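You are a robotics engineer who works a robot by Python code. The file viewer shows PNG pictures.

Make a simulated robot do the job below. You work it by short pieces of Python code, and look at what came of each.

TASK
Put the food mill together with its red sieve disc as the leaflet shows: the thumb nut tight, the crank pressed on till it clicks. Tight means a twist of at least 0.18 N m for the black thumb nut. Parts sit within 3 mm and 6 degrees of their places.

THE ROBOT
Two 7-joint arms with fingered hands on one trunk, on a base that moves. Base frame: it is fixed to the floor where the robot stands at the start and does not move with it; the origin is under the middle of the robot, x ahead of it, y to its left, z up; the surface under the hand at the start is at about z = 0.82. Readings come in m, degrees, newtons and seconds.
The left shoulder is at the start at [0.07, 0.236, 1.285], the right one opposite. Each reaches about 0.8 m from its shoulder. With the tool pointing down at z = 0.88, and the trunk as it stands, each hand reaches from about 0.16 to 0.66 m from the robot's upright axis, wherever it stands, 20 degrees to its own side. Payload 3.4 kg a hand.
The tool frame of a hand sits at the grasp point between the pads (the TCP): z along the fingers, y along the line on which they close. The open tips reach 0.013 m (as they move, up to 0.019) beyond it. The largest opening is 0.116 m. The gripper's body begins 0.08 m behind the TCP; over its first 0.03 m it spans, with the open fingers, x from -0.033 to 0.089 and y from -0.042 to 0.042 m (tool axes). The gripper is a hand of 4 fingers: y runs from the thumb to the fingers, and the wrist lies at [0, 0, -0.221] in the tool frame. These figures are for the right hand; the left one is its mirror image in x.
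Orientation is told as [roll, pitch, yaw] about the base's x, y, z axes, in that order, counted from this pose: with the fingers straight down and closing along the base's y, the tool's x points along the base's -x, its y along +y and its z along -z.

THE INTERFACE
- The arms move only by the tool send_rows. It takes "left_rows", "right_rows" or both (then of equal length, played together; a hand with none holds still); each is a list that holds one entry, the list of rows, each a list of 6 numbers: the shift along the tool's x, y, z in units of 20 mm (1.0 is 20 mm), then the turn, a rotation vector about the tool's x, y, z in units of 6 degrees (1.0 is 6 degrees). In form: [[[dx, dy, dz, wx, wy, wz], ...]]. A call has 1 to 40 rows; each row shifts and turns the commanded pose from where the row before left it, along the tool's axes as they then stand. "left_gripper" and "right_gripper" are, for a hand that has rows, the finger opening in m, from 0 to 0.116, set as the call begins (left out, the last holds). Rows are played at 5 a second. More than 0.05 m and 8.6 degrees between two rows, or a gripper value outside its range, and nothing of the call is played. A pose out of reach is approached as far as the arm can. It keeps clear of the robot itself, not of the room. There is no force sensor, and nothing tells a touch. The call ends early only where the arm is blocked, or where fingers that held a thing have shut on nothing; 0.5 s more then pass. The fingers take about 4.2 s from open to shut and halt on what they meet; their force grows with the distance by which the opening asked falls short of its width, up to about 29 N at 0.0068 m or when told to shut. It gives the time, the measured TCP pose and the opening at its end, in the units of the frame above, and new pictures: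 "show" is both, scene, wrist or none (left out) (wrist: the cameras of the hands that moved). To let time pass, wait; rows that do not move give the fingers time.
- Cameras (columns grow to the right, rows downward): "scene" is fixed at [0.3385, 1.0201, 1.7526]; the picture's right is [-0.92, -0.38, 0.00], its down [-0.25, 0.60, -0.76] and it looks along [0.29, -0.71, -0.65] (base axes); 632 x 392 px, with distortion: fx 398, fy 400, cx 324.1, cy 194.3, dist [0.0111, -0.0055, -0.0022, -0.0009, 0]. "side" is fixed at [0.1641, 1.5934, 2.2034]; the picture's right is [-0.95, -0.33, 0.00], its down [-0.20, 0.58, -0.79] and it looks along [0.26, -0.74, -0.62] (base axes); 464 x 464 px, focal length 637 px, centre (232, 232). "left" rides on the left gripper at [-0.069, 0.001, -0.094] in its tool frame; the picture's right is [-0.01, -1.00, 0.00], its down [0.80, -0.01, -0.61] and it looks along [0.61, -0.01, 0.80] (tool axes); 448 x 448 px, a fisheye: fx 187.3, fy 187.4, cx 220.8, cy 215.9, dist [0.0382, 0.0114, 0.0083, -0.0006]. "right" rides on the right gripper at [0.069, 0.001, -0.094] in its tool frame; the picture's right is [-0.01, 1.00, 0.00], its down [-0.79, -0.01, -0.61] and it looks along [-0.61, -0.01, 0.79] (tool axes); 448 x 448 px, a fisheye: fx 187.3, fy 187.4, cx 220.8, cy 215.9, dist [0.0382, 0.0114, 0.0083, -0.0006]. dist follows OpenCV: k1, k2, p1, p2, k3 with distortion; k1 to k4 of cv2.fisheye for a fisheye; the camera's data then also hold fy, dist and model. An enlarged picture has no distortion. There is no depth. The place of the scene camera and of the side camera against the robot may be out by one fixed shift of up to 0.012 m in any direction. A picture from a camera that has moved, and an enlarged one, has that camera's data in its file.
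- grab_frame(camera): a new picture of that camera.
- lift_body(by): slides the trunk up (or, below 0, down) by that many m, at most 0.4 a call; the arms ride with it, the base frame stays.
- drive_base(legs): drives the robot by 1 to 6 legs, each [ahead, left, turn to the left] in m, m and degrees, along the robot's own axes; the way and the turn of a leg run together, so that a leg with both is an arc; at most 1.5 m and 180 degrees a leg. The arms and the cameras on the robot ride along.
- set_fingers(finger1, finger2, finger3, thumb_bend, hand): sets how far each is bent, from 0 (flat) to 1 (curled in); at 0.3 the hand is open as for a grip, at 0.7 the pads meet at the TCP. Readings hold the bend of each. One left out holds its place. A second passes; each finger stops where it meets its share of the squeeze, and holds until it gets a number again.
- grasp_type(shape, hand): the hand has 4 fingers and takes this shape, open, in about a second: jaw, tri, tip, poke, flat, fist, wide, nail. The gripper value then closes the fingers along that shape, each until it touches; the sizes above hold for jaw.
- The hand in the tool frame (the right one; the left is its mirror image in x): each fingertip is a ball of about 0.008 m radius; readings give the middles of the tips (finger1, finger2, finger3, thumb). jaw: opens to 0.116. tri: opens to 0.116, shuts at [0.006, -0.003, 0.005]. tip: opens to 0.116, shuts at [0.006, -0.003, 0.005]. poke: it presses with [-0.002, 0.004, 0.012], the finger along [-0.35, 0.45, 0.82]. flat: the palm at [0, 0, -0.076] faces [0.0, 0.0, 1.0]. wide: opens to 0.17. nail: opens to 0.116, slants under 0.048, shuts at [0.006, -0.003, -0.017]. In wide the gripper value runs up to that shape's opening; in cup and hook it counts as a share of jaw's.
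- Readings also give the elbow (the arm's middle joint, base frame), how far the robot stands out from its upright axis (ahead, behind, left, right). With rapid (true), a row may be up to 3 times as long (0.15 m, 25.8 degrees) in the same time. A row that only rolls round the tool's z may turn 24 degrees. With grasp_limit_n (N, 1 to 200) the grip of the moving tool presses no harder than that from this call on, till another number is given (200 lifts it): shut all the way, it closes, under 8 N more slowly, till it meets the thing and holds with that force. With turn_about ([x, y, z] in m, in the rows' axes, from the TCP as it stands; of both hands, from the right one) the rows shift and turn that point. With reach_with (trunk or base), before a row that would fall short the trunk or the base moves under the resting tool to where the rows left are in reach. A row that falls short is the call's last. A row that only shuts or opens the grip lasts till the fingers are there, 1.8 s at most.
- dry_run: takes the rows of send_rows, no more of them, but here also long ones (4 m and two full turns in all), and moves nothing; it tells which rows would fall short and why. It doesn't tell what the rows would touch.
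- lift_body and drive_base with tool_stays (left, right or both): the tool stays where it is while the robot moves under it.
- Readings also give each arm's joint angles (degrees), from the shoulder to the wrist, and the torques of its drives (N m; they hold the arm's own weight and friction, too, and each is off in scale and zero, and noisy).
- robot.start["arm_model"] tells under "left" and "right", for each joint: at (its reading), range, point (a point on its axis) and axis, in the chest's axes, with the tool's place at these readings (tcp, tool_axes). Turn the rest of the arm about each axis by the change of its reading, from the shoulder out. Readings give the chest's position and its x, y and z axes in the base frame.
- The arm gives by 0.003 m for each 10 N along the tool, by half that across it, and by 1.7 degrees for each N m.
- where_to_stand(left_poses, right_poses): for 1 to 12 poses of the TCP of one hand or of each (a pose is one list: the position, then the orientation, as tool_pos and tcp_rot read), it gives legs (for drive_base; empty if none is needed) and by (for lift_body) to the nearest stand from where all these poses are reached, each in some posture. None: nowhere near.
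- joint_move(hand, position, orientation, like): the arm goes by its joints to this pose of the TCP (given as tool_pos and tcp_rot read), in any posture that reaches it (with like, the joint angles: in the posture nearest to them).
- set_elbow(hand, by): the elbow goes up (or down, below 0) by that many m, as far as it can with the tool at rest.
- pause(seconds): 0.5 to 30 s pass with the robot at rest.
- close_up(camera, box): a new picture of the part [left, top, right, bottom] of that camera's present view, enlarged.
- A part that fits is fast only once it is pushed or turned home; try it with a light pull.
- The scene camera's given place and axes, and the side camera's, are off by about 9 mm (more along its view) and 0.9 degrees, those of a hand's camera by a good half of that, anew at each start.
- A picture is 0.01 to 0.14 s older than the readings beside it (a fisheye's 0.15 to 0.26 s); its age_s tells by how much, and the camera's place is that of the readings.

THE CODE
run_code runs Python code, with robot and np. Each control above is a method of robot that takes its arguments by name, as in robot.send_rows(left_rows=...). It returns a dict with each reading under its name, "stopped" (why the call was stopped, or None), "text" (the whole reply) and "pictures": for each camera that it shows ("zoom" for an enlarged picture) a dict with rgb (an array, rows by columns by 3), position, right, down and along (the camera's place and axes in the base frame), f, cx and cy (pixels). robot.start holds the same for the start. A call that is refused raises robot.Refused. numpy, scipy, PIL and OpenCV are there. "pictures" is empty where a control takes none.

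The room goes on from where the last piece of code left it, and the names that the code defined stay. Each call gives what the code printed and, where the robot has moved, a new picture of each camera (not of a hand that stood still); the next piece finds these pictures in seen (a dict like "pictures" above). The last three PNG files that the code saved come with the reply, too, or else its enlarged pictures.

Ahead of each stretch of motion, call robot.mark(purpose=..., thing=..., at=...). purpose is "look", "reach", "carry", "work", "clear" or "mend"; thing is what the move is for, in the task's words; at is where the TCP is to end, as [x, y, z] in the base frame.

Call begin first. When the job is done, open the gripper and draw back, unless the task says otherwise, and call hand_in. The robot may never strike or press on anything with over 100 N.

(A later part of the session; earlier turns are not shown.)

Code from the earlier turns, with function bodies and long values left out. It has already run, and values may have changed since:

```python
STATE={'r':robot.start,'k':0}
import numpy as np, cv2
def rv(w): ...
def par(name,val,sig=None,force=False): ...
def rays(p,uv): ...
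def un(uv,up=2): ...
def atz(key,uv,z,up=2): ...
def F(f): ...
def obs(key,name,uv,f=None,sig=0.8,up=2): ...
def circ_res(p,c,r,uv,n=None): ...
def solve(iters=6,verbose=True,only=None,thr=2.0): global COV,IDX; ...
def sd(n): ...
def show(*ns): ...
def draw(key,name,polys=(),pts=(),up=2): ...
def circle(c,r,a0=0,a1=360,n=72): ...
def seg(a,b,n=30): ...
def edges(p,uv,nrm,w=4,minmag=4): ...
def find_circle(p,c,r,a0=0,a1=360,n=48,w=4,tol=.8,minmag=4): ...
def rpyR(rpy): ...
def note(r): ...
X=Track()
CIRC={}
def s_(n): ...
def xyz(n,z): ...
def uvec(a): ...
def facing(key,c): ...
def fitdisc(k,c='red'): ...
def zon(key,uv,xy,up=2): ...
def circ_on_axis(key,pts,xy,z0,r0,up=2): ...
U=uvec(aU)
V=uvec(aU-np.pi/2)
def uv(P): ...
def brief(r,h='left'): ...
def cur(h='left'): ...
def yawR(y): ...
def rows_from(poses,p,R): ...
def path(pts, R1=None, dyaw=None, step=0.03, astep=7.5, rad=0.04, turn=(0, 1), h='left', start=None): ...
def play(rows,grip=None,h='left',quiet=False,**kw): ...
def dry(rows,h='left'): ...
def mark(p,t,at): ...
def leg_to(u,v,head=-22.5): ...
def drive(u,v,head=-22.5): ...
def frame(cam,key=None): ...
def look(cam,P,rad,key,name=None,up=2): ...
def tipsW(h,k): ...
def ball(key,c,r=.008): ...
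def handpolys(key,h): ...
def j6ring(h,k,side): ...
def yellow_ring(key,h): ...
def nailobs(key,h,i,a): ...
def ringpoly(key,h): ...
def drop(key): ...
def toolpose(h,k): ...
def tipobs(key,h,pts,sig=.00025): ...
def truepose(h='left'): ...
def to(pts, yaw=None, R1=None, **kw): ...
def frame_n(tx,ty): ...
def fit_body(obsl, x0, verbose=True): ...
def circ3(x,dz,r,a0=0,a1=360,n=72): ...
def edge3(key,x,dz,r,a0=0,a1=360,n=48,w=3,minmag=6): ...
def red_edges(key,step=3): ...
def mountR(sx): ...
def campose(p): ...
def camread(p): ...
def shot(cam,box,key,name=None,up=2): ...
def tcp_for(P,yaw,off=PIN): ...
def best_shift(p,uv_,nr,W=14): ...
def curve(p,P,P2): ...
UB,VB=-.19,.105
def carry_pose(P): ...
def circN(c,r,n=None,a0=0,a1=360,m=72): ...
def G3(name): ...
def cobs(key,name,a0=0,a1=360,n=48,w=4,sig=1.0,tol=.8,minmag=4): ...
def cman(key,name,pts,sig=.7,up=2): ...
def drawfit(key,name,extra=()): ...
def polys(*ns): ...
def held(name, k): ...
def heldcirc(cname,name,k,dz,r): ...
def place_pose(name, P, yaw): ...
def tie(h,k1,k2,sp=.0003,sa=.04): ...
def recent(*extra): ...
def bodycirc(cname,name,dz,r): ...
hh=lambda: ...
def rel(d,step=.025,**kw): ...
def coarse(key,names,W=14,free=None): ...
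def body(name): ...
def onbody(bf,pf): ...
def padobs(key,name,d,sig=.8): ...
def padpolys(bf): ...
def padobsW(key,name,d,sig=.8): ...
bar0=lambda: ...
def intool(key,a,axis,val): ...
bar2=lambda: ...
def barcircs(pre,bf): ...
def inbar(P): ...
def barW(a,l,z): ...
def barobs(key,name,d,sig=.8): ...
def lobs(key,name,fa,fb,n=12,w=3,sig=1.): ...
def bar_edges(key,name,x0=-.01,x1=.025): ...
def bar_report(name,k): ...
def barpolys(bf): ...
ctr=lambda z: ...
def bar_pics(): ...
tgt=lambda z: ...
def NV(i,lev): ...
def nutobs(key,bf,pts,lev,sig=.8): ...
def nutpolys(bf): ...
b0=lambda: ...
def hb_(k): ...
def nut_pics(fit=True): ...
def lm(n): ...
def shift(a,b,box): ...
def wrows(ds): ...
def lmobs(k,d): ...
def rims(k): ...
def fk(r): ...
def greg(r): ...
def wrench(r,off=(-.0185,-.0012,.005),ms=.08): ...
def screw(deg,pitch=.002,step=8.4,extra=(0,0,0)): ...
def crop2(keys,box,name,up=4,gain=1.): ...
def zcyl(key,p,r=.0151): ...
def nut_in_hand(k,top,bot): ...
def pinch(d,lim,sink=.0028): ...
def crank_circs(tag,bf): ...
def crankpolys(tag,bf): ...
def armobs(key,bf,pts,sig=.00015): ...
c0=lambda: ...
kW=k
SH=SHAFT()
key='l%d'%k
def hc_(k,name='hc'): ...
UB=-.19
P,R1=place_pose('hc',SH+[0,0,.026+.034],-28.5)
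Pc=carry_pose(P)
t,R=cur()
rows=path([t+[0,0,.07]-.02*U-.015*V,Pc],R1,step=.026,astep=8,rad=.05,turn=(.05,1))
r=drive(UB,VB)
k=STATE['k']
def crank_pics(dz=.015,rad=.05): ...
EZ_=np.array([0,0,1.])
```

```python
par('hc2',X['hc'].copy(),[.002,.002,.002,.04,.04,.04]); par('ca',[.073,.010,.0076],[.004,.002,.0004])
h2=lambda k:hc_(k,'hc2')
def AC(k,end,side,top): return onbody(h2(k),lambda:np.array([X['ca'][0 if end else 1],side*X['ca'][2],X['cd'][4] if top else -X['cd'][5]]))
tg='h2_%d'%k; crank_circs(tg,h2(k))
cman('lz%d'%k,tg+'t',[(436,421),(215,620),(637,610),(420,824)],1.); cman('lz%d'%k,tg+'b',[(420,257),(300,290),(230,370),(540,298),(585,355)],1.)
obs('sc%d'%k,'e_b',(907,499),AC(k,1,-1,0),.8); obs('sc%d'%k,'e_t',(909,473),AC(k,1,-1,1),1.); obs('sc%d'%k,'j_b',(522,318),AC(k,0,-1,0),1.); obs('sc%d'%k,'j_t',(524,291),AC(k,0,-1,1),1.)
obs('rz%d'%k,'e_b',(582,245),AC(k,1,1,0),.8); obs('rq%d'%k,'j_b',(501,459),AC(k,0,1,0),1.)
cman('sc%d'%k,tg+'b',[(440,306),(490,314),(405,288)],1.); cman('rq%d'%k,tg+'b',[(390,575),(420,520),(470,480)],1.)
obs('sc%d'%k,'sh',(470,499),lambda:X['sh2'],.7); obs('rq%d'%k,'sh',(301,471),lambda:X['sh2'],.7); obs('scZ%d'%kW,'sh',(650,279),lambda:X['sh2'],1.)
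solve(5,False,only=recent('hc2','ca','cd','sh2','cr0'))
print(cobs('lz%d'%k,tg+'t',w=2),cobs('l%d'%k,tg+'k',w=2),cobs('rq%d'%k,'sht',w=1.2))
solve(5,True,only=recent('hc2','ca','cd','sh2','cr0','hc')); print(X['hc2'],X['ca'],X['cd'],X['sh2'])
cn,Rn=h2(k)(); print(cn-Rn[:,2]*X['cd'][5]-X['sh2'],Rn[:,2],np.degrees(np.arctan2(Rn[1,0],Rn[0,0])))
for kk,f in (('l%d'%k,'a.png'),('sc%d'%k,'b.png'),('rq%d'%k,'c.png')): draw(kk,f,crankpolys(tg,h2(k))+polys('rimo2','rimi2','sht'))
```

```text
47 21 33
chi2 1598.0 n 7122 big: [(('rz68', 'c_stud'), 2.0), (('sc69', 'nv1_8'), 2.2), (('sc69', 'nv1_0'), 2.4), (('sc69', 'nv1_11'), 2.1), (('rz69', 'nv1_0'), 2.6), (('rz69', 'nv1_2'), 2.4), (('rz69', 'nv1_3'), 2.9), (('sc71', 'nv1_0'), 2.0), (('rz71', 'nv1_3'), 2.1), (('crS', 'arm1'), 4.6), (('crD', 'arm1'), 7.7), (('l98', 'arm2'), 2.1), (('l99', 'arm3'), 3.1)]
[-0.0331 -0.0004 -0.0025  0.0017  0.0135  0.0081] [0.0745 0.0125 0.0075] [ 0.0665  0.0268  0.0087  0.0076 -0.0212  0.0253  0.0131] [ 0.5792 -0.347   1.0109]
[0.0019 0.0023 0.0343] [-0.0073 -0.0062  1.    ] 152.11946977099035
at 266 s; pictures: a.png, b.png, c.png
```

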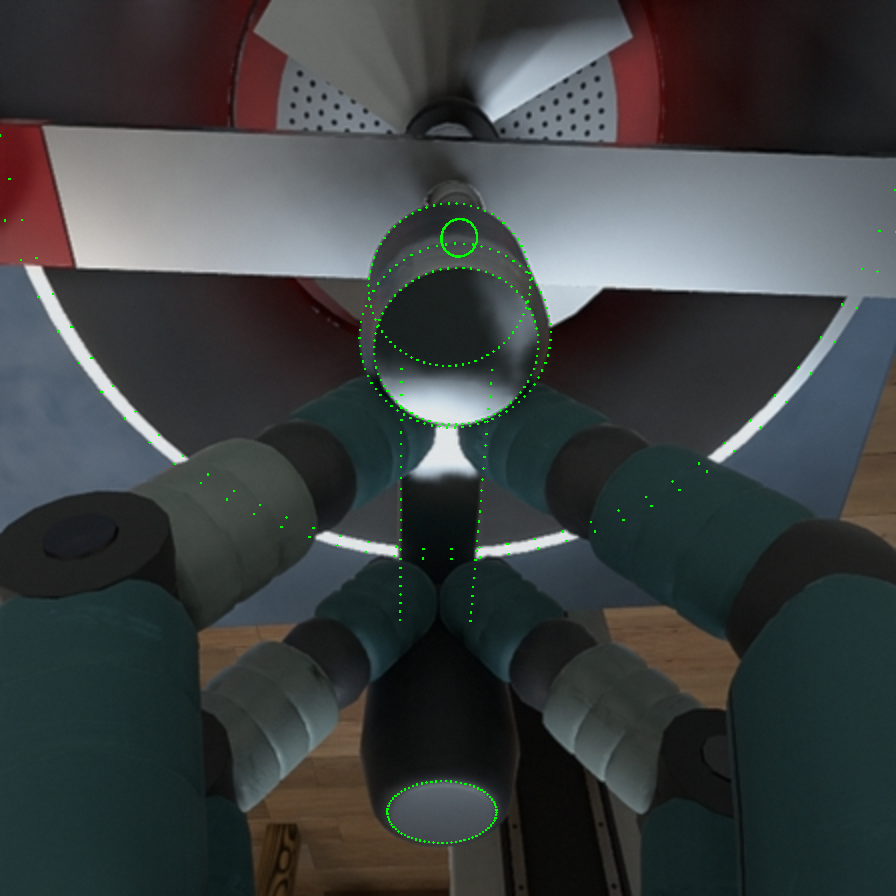

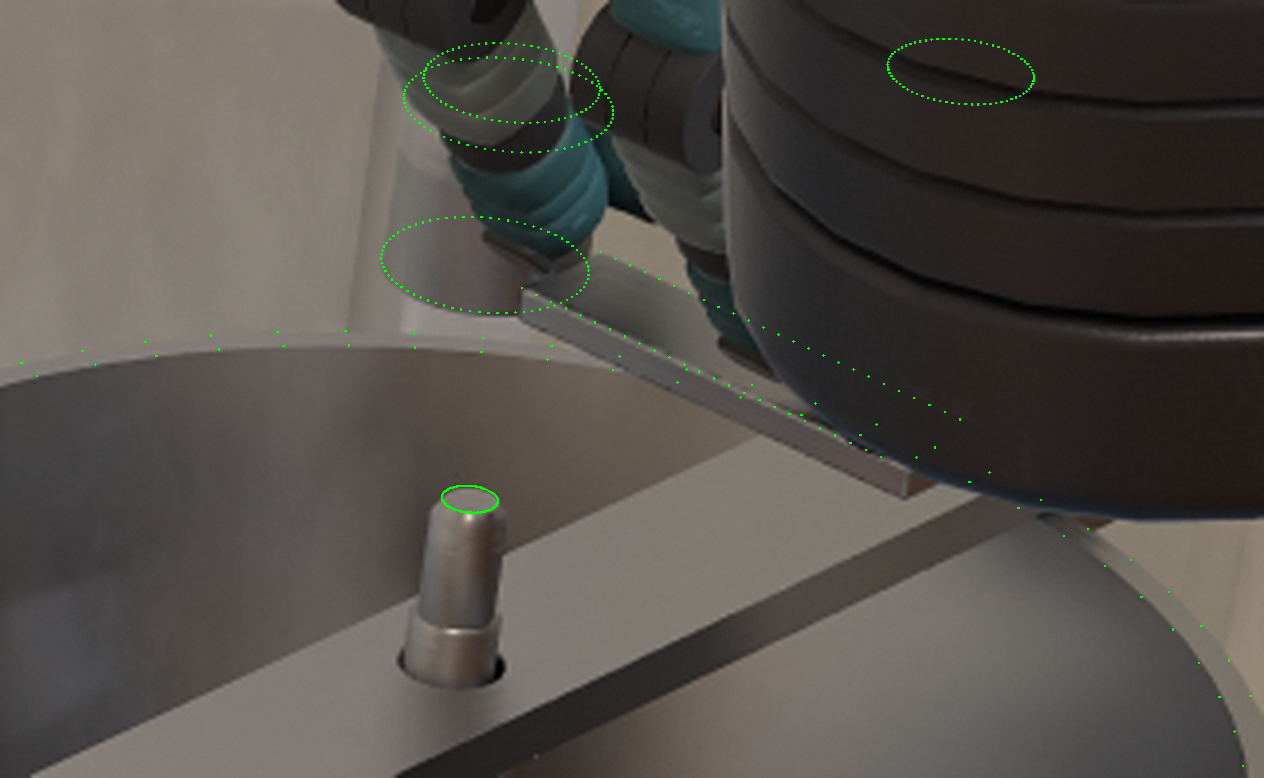

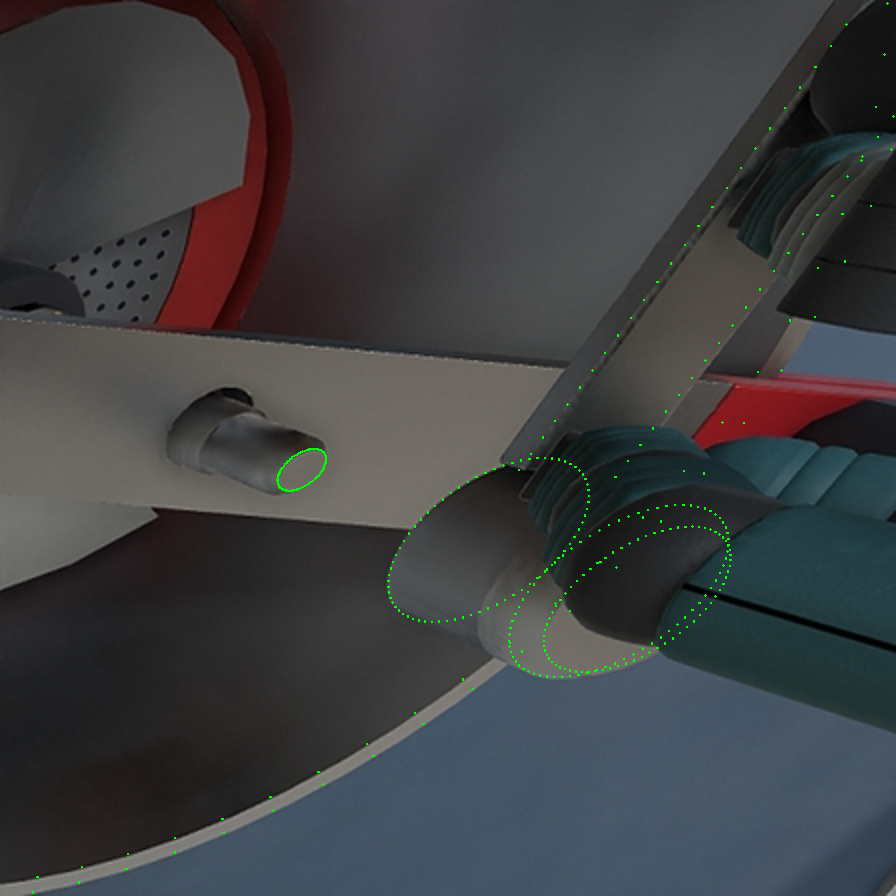

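```python
SH=X['sh2'].copy(); HC=X['cd'][5]
P,R1=place_pose('hc2',SH+[0,0,HC+.003],-28.5)
r=play(to([P+[0,0,.010],P],R1=R1,step=.009,rad=.006,turn=(0,.7))); print(wrench(r)[0])
def crank_view():
    k=crank_pics(.0); shot('right',[345,138,391,178],'rq%d'%k); tie('right',k-1,k)
    tg='h2_%d'%k; crank_circs(tg,h2(k)); return k,tg
def crank_draw(k,tg):
    for kk,f in (('lz%d'%k,'a.png'),('sc%d'%k,'b.png'),('rq%d'%k,'c.png')): draw(kk,f,crankpolys(tg,h2(k))+polys('rimo2','rimi2','sht'))
    cn,Rn=h2(k)(); print(cn-Rn[:,2]*X['cd'][5]-X['sh2'],Rn[:,2],np.degrees(np.arctan2(Rn[1,0],Rn[0,0])))
def seed(k,P):
    X['n_left_%d'%k][:3]+=np.array(P)-toolpose('left',k)[0]
k,tg=crank_view(); seed(k,P)
for w in (2,1.6):
    print([cobs(p+str(k),n,w=w,n=72) for n in('rimo2','rimi2') for p in ('r','lw','rz')]); solve(3,False,only=recent())
crank_draw(k,tg)
```

```text
t 267.6 stop None pos [ 0.5495 -0.3304  1.0358] rot [0.1, -0.8, -27.9] open 0.0067 base [0.032, -0.2074, -23.4] chest z 1.285
  q [79.5, 25.0, -80.0, 82.6, -101.0, 93.6, -38.4] tau [14.63, -0.11, 4.31, 0.65, 0.04, -0.02, -0.02] elbow [0.4612, -0.0338, 1.2447]
  tips [[-0.0191, 0.0108, 0.0043], [0.0184, 0.0095, 0.003], [0.0198, -0.0082, 0.0042], [-0.018, -0.0089, 0.0037]] [0.69, 0.7, 0.7, 0.68]
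[-0.244 -0.057 -0.226 -0.008 -0.018 -0.01 ]
[45, 35, 29, 49, 46, 31]
[49, 38, 29, 50, 48, 31]
[-0.     -0.0006  0.0036] [-0.0004  0.001   1.    ] 151.63438835291905
at 268 s; pictures: scene, left, side, a.png, b.png, c.png
```

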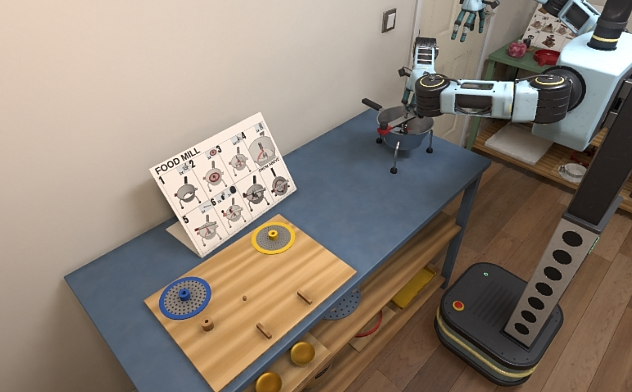

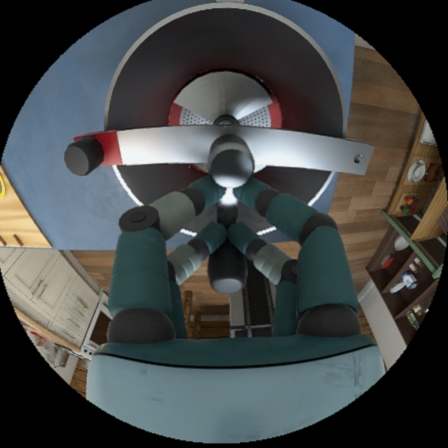

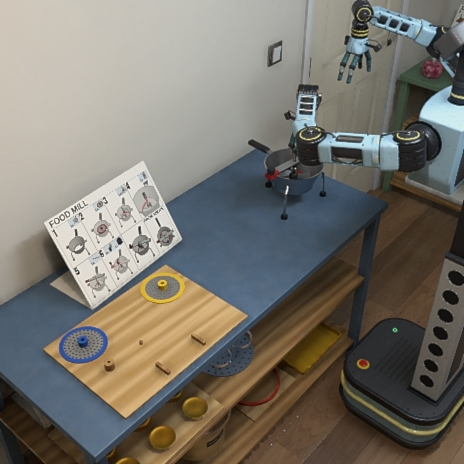

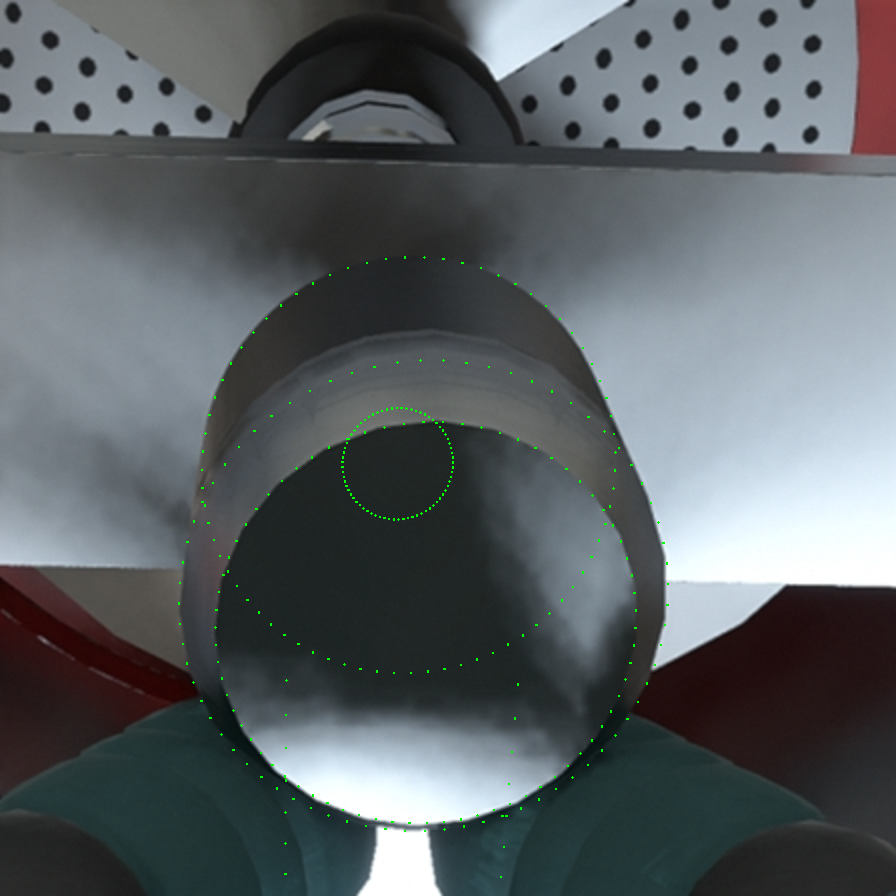

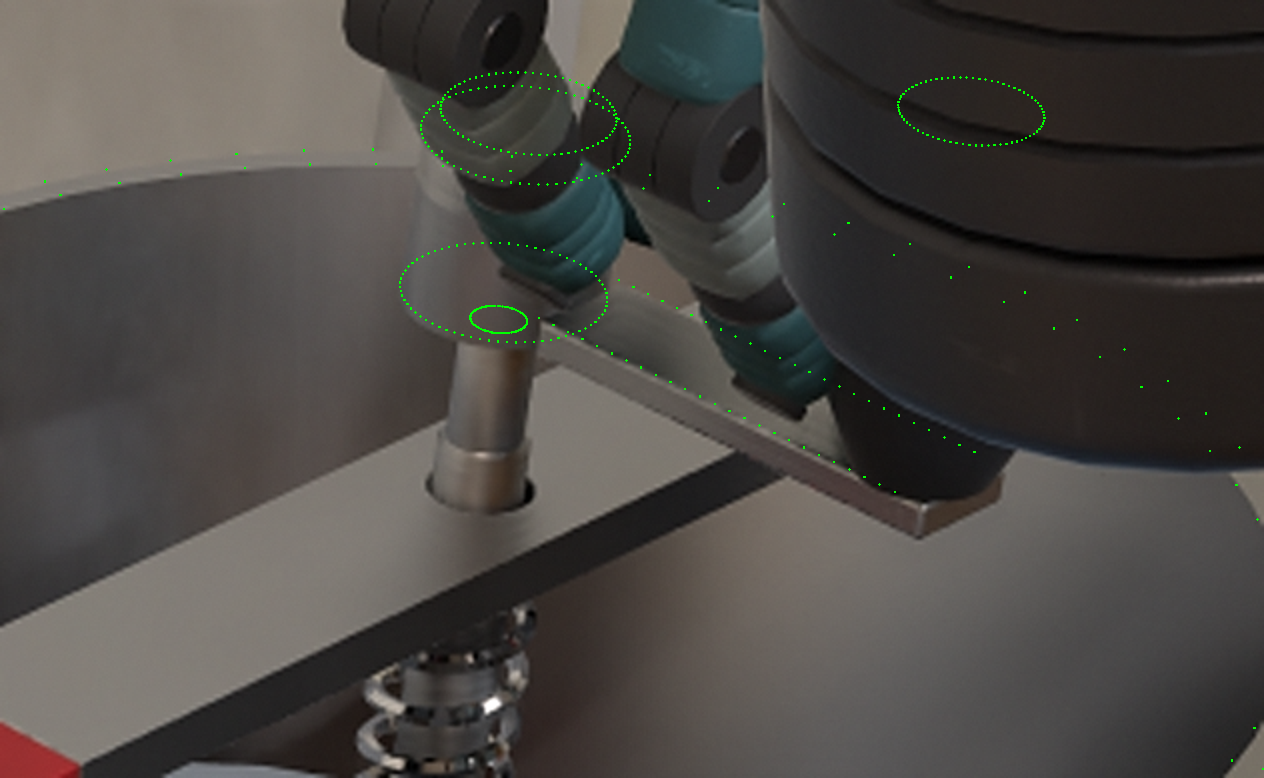

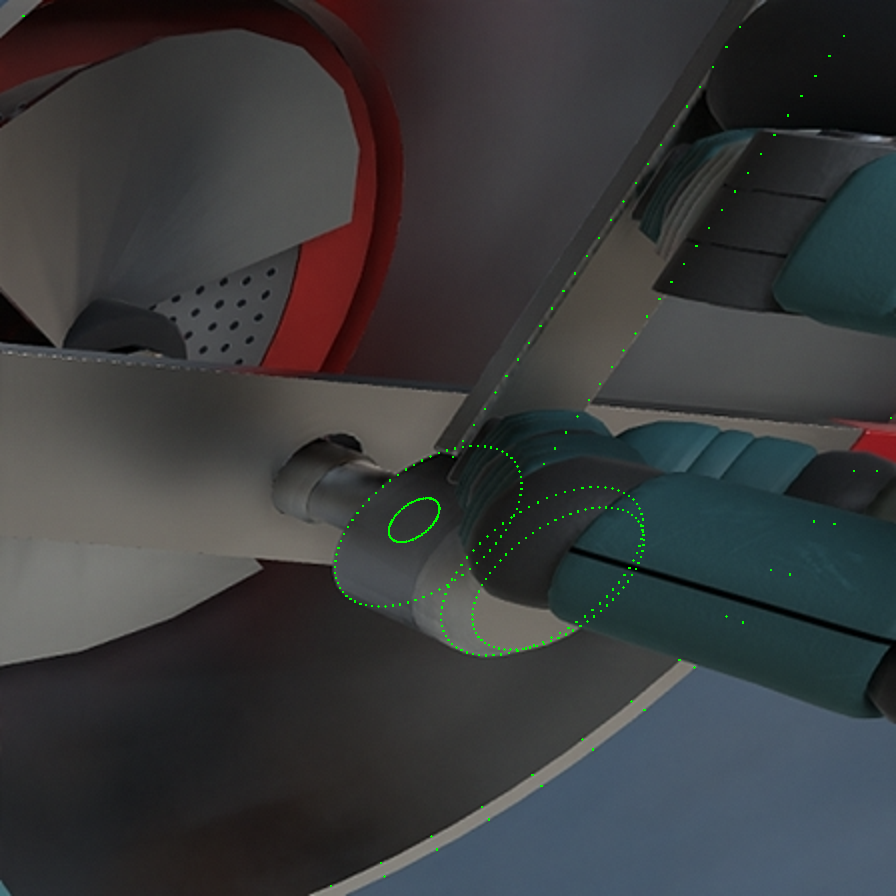

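```python
HO=(-.0331,-.0004,.015)
r=play(wrows([[0,.0004,-.002],[0,0,-.002],[0,0,-.0015],[0,0,-.001]])); w=wrench(r,HO)[0]; print(w)
dep=.003
while w[2]>-2.5 and dep<.011:
    r=play(wrows([[0,0,-.0015]]*2),quiet=True); dep+=.003; w=wrench(r,HO)[0]; print(dep,r['left_tool_pos'],w,r['stopped'])
k,tg=crank_view(); seed(k,P-[0,0,.003+dep])
for w in (2.5,1.6):
    print([cobs(p+str(k),n,w=w,n=72) for n in('rimo2','rimi2') for p in ('r','lw','rz')]); solve(3,False,only=recent())
crank_draw(k,tg)
```

```text
t 269.0 stop None pos [ 0.5505 -0.3311  1.0308] rot [0.1, -0.8, -27.9] open 0.0068 base [0.032, -0.2074, -23.4] chest z 1.285
  q [78.9, 25.1, -80.3, 82.4, -101.5, 92.9, -38.6] tau [15.03, -0.38, 4.24, 0.3, 0.02, -0.02, -0.03] elbow [0.4601, -0.033, 1.2415]
  tips [[-0.0191, 0.0108, 0.0043], [0.0184, 0.0095, 0.003], [0.0198, -0.0082, 0.0042], [-0.018, -0.0089, 0.0037]] [0.69, 0.7, 0.7, 0.68]
[ 0.012 -0.085 -0.301  0.     0.005 -0.018]
0.006 [0.5501, -0.3299, 1.0271] [-0.118  0.125 -0.484 -0.013 -0.002 -0.003] None
0.009000000000000001 [0.5498, -0.3299, 1.0244] [-0.243  0.336 -0.437 -0.001 -0.004  0.003] None
0.012 [0.5497, -0.3297, 1.021] [-0.068 -0.009 -0.373  0.008 -0.013  0.009] None
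[46, 32, 30, 48, 46, 30]
[51, 38, 30, 48, 49, 32]
[ 0.      0.     -0.0125] [-0.0001  0.0006  1.    ] 151.58590134081507
at 272 s; pictures: scene, left, side, a.png, b.png, c.png
```

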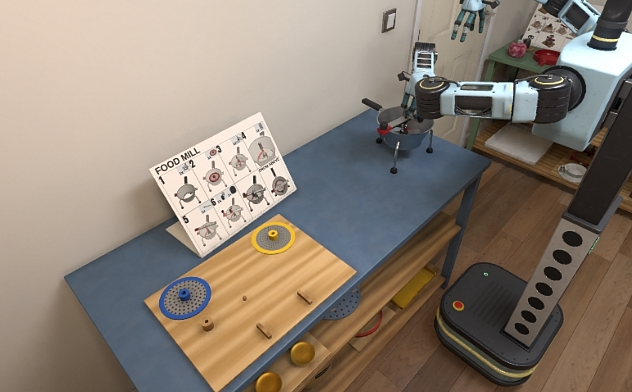

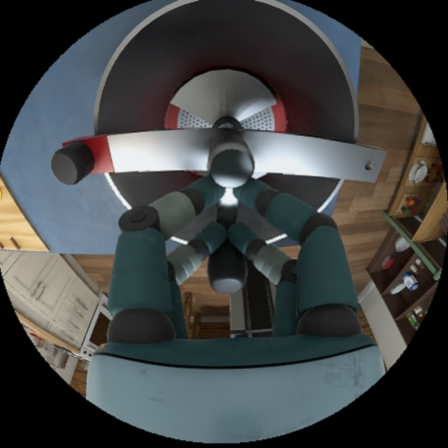

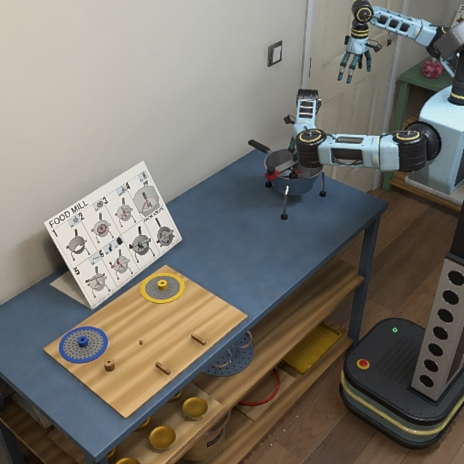

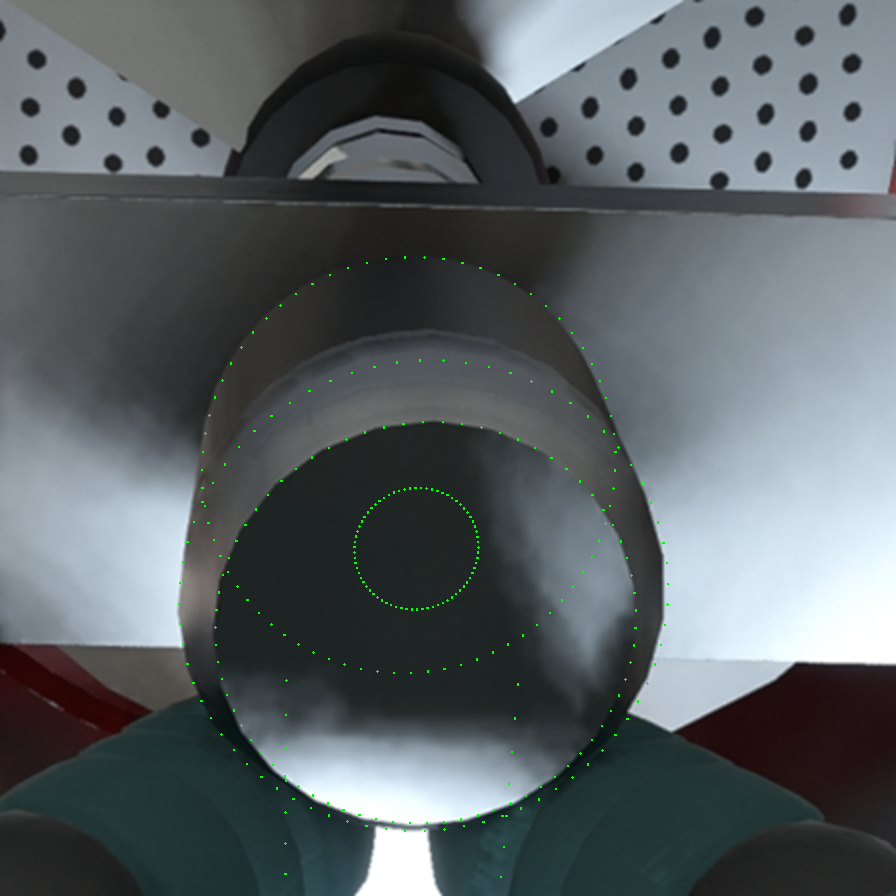

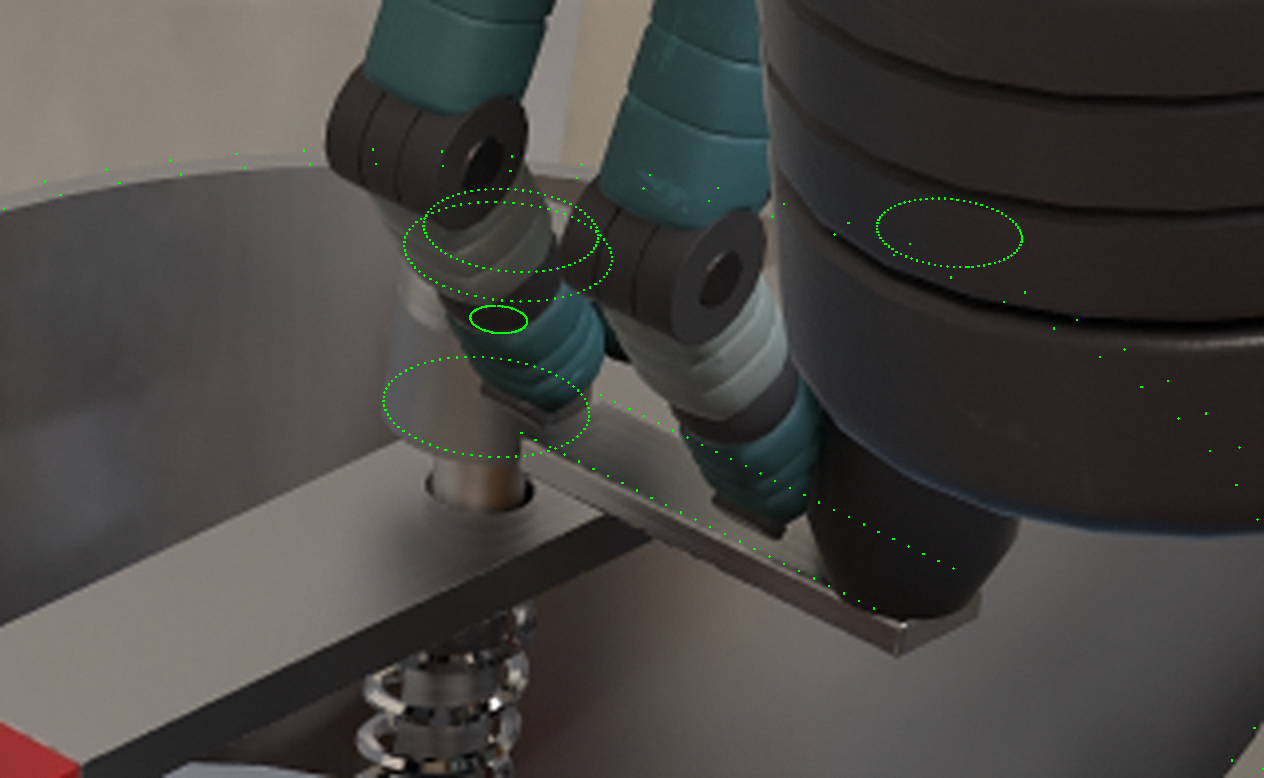

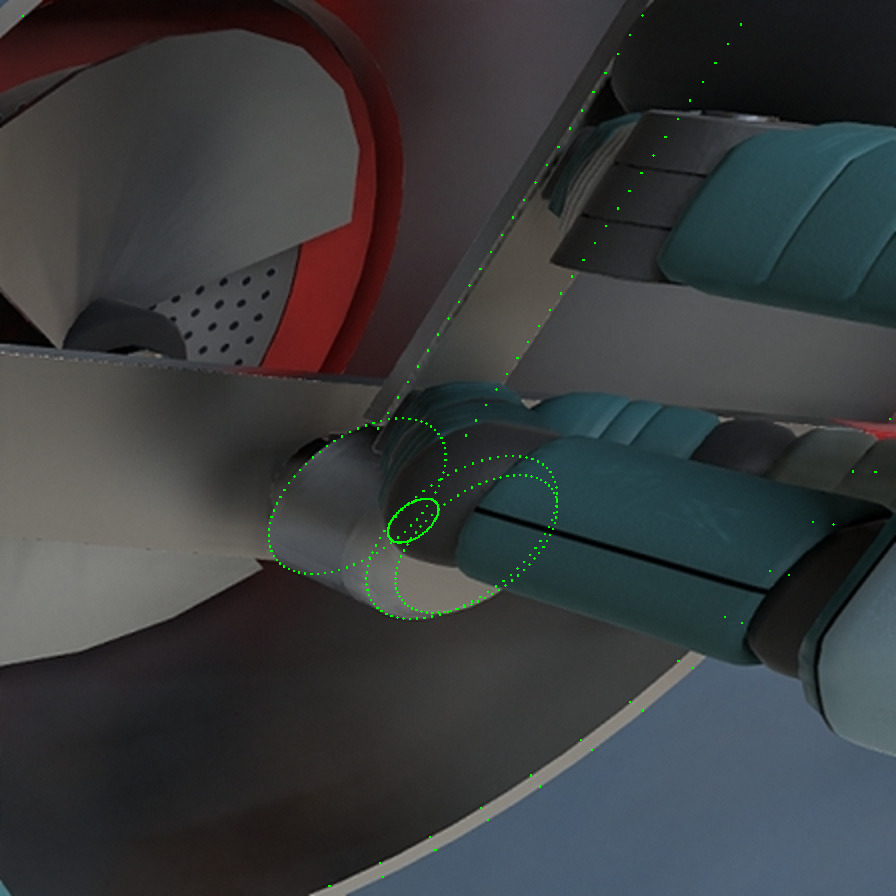

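```python
t,R=cur()
mark('work','crank',[t[0],t[1],1.016])
k0=k
def track():
    k=STATE['k']; look('scene',SH+[-.02,.01,0],.05,'sc%d'%k); shot('left',[195,115,270,195],'lz%d'%k); look('scene',SH+[0,0,-.015],.02,'sz%d'%k); return k
look('scene',SH+[0,0,-.015],.02,'sz%d'%k); ks=[k]
cmd=0
for i in range(3):
    r=play(wrows([[0,0,-.001]]*2),quiet=True); cmd+=2; w=wrench(r,HO)[0]; k=track(); ks.append(k)
    print(cmd,r['left_tool_pos'],r['left_tcp_rot'],w,r['stopped'])
    if w[2]<-12 or r['stopped']: break
crop2(['sz%d'%j for j in ks],[440,200,840,560],'a.png',2,1.5); crop2(['lz%d'%j for j in ks],[140,200,720,896],'b.png',1.3,1.2); draw('sc%d'%k,'c.png')
```

```text
2 [0.55, -0.3297, 1.019] [0.1, -0.8, -27.9] [ 0.336  0.024 -0.753  0.022  0.007  0.005] None
4 [0.5497, -0.3291, 1.0179] [0.1, -1.1, -27.8] [ 0.222  0.475 -2.479 -0.024  0.014 -0.006] None
6 [0.5485, -0.3295, 1.0175] [0.1, -1.1, -27.8] [ 1.063 -0.266 -5.518  0.007  0.033 -0.004] None
at 276 s; pictures: scene, left, side, a.png, b.png, c.png
```

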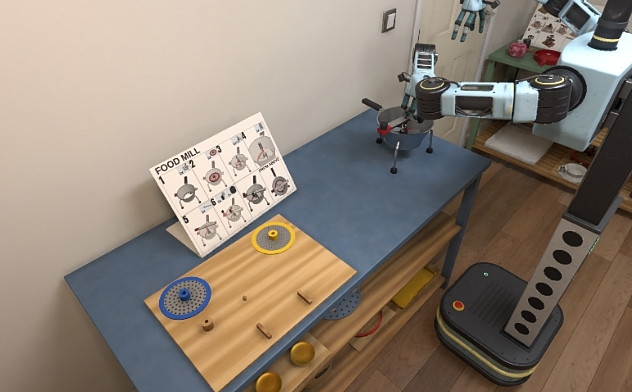

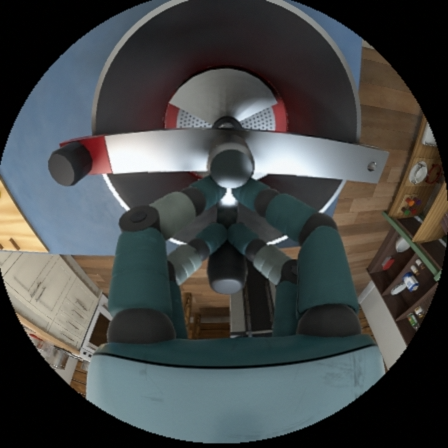

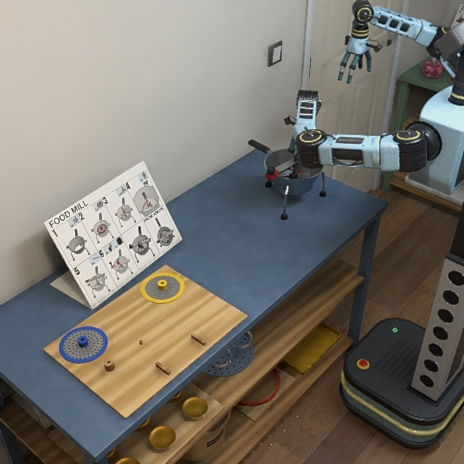

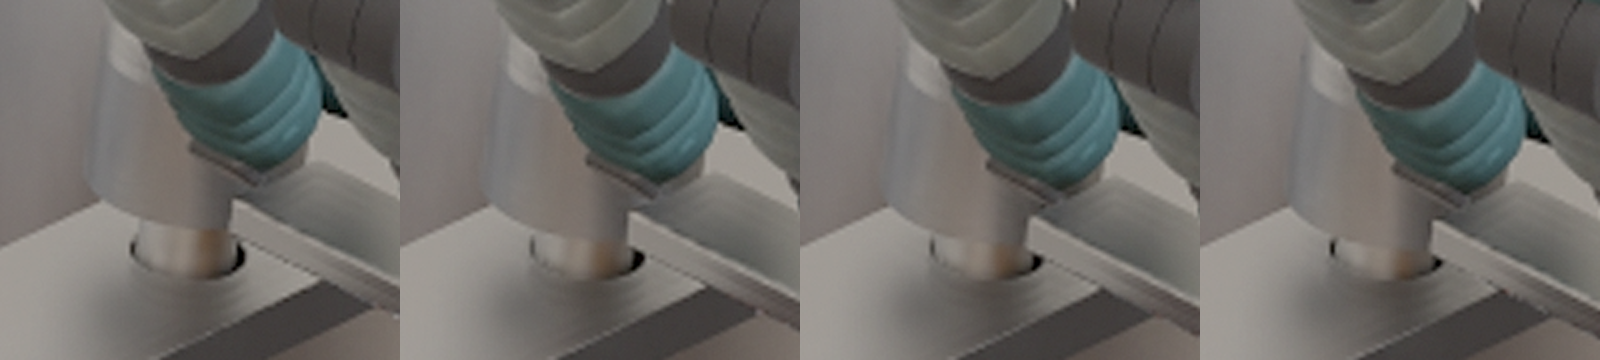

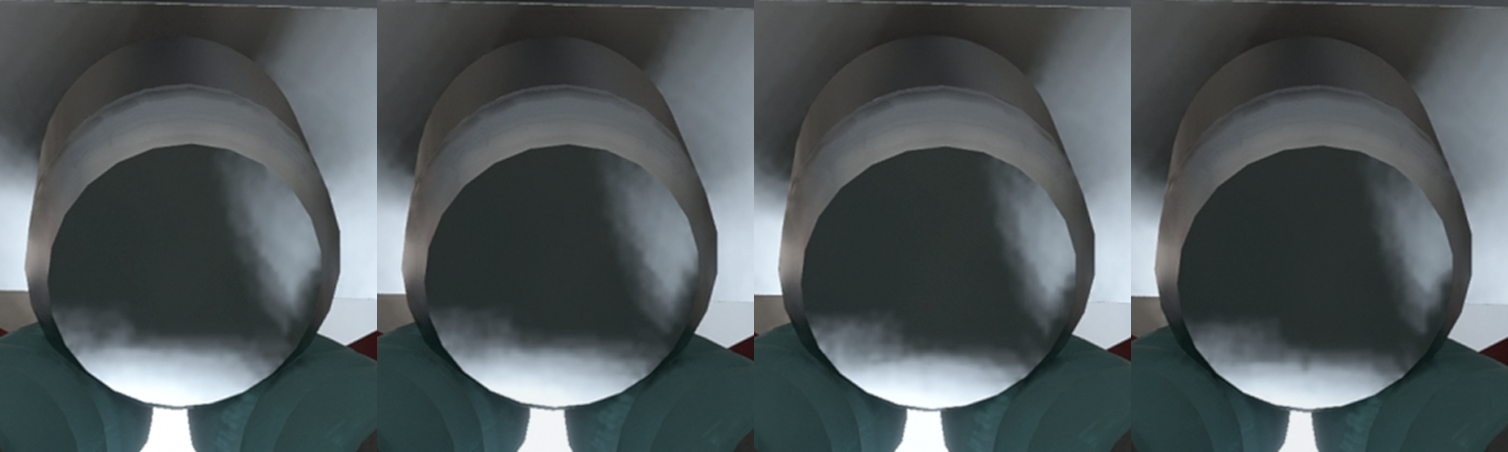

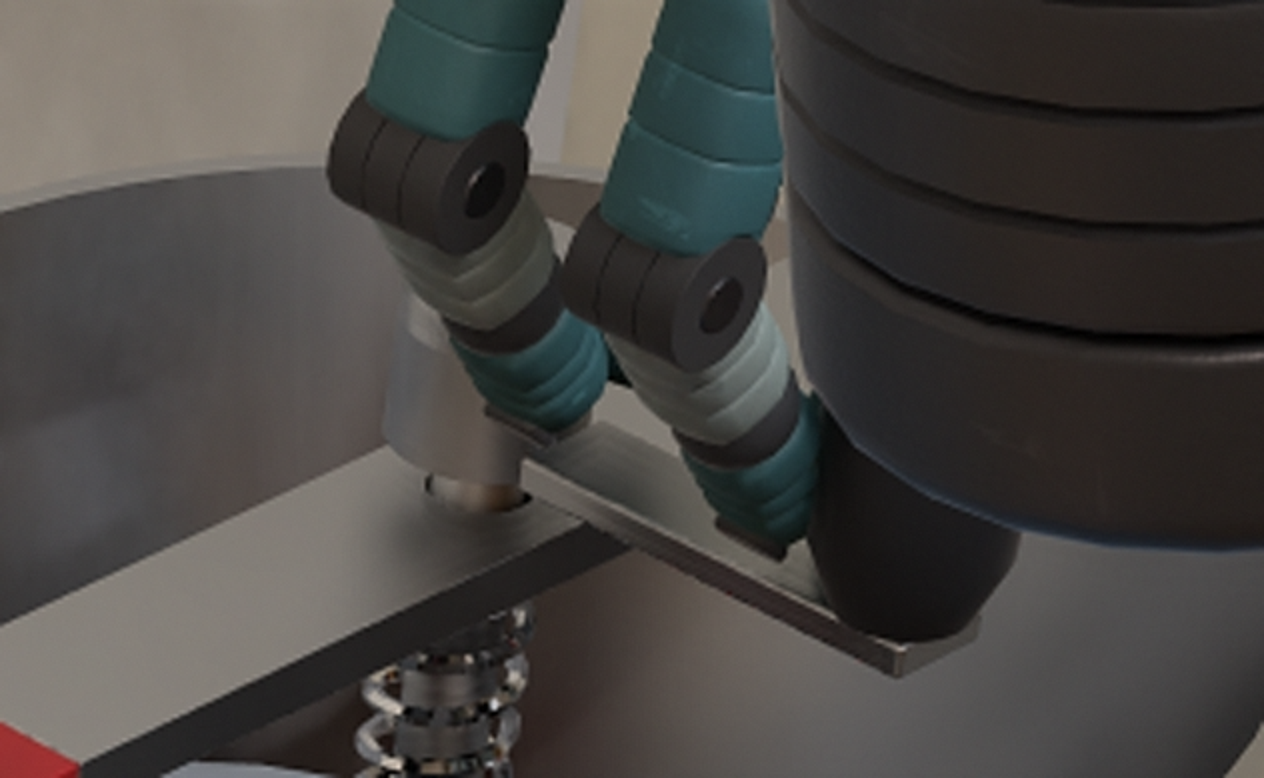

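```python
ks=[k]
for i in range(3):
    r=play(wrows([[-.00008,0,-.001]]*3),quiet=True); cmd+=3; w=wrench(r,HO)[0]; k=track(); ks.append(k)
    print(cmd,r['left_tool_pos'],r['left_tcp_rot'],w,r['stopped'],r['left_fingertips'])
    if w[2]<-15 or r['stopped']: break
crop2(['sz%d'%j for j in ks],[440,200,840,560],'a.png',2,1.5); crop2(['lz%d'%j for j in ks],[140,200,720,896],'b.png',1.3,1.2); draw('sc%d'%k,'c.png')
```

```text
9 [0.5481, -0.3295, 1.0172] [-0.1, -1.1, -28.0] [ 1.882 -1.282 -9.315 -0.022  0.008  0.03 ] None [[-0.0194, 0.0086, 0.0029], [0.0191, 0.0078, 0.0032], [0.0196, -0.0078, 0.0036], [-0.0179, -0.0094, 0.0034]]
12 [0.5471, -0.3302, 1.0169] [0.0, -1.3, -27.9] [  2.503  -1.964 -14.169  -0.033   0.032   0.023] None [[-0.0194, 0.0086, 0.0029], [0.0191, 0.0078, 0.0032], [0.0196, -0.0078, 0.0036], [-0.0176, -0.0085, 0.0029]]
15 [0.5471, -0.3294, 1.0156] [0.0, -1.4, -27.9] [  2.267  -2.433 -17.368  -0.034   0.019  -0.03 ] None [[-0.0194, 0.0086, 0.0029], [0.0191, 0.0078, 0.0032], [0.0196, -0.0078, 0.0036], [-0.0176, -0.0085, 0.0029]]
at 279 s; pictures: scene, side, a.png, b.png, c.png
```

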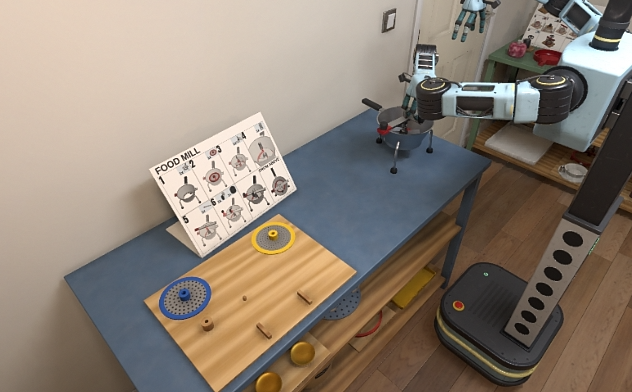

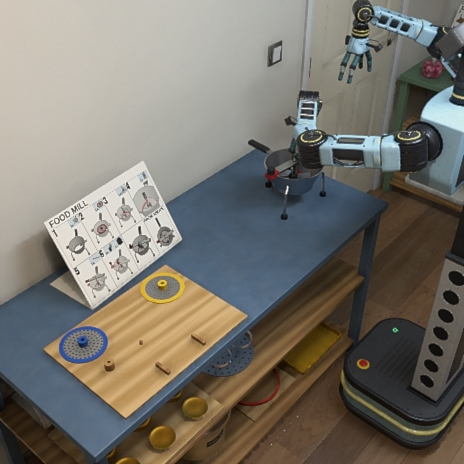

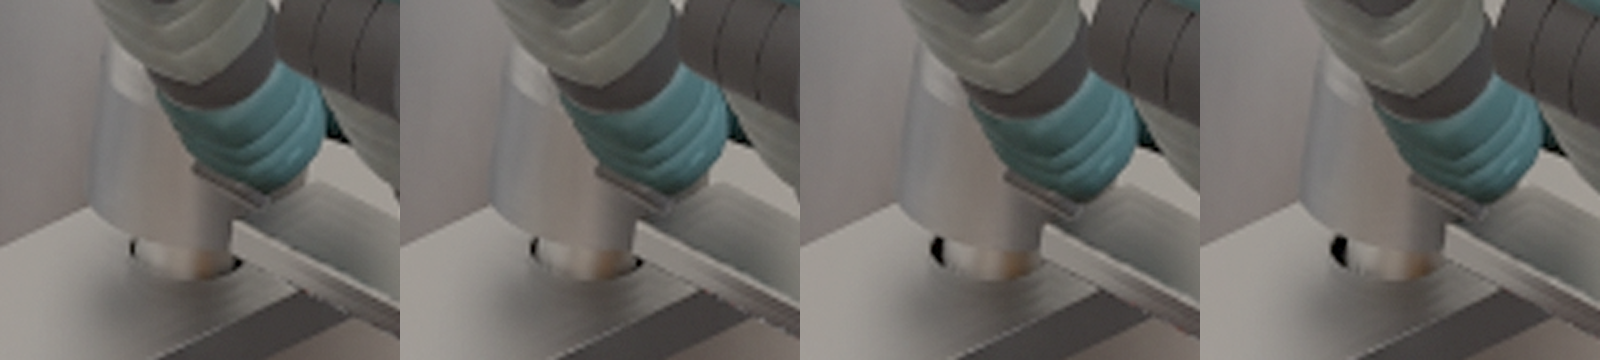

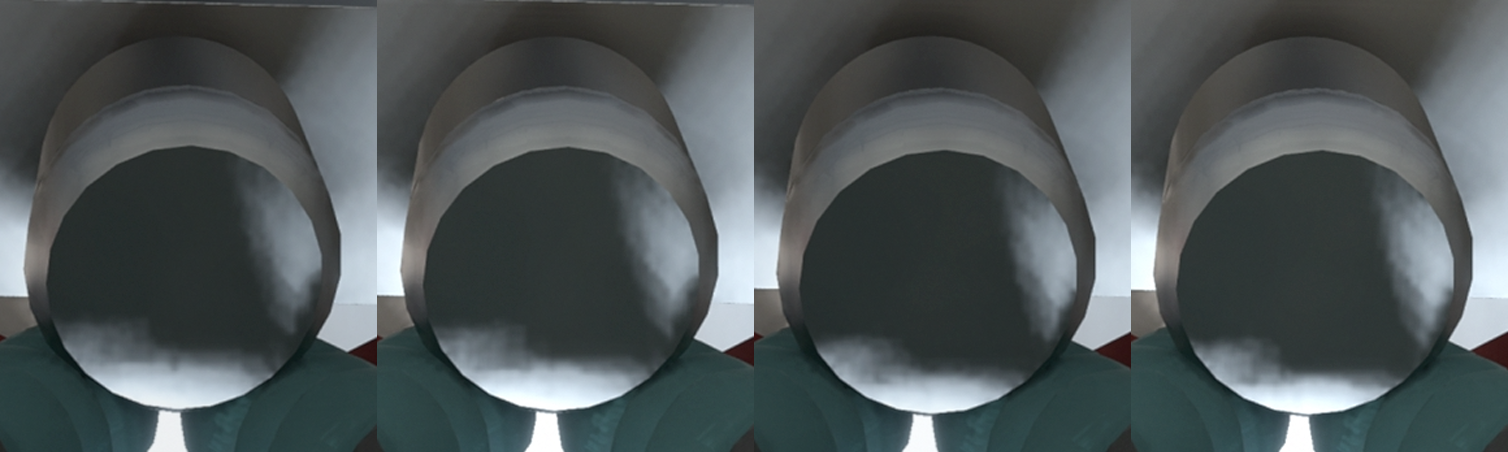

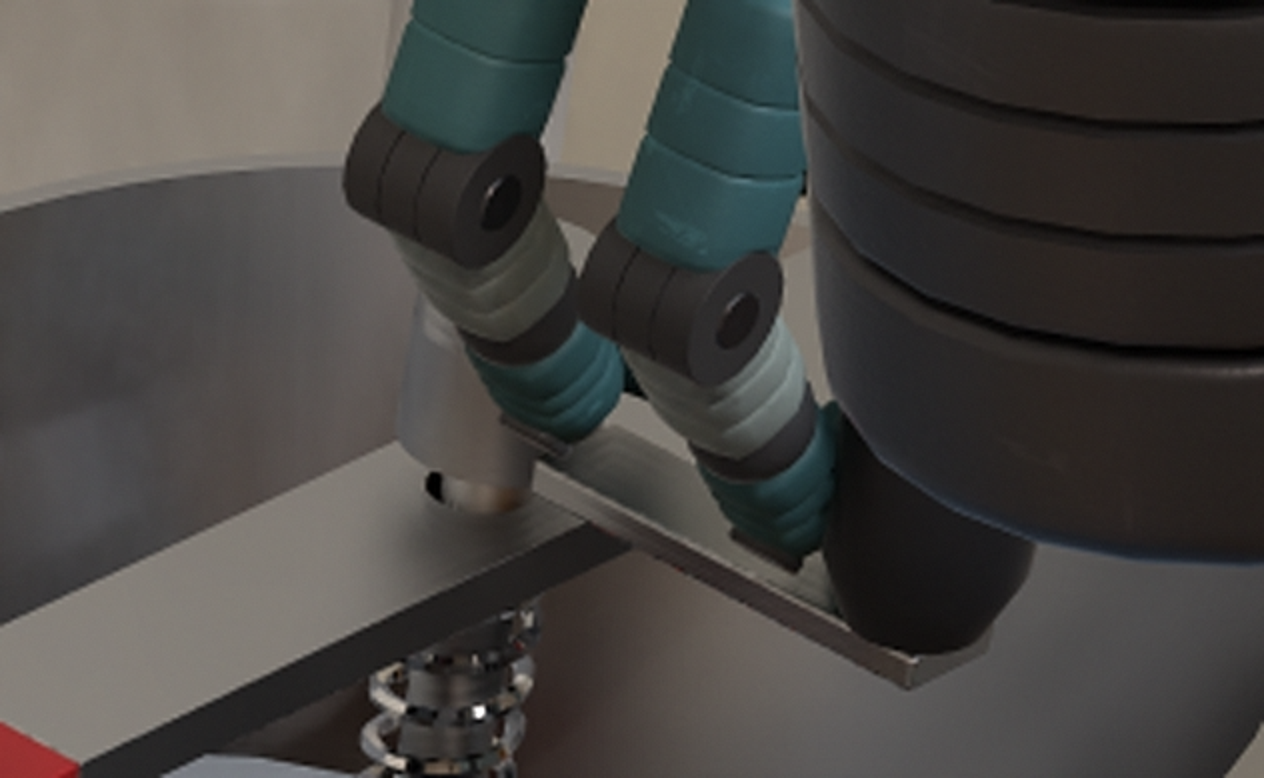

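```python
ks=[k]; kP=k
r=play(wrows([[.00012,0,.002]]*6),quiet=True); cmd-=12; w=wrench(r,HO)[0]; k=track(); ks.append(k); print(cmd,r['left_tool_pos'],r['left_tcp_rot'],w,r['stopped'])
look('scene',SH+[0,0,-.045],.05,'sp_a')
for i in range(2):
    if w[2]>2.8: break
    r=play(wrows([[0,0,.00075]]*2),quiet=True); cmd-=1.5; w=wrench(r,HO)[0]; k=track(); ks.append(k)
    print(cmd,r['left_tool_pos'],r['left_tcp_rot'],w,r['stopped'])
look('scene',SH+[0,0,-.045],.05,'sp_b')
crop2(['sz%d'%j for j in ks],[440,200,840,560],'a.png',2,1.5); crop2(['sp_a','sp_b'],[400,0,900,778],'b.png',2,1.4); draw('sc%d'%k,'c.png')
```

```text
3 [0.55, -0.3292, 1.0172] [0.1, -0.6, -27.8] [-0.136 -0.199  1.608  0.013  0.015 -0.042] None
1.5 [0.5505, -0.3289, 1.0195] [0.1, -0.5, -27.7] [-0.446 -1.003  2.334 -0.002 -0.033  0.029] None
0.0 [0.5501, -0.3284, 1.0207] [0.1, -0.5, -27.8] [-0.139 -1.124  1.861  0.001 -0.039  0.038] None
at 282 s; pictures: scene, left, side, a.png, b.png, c.png
```

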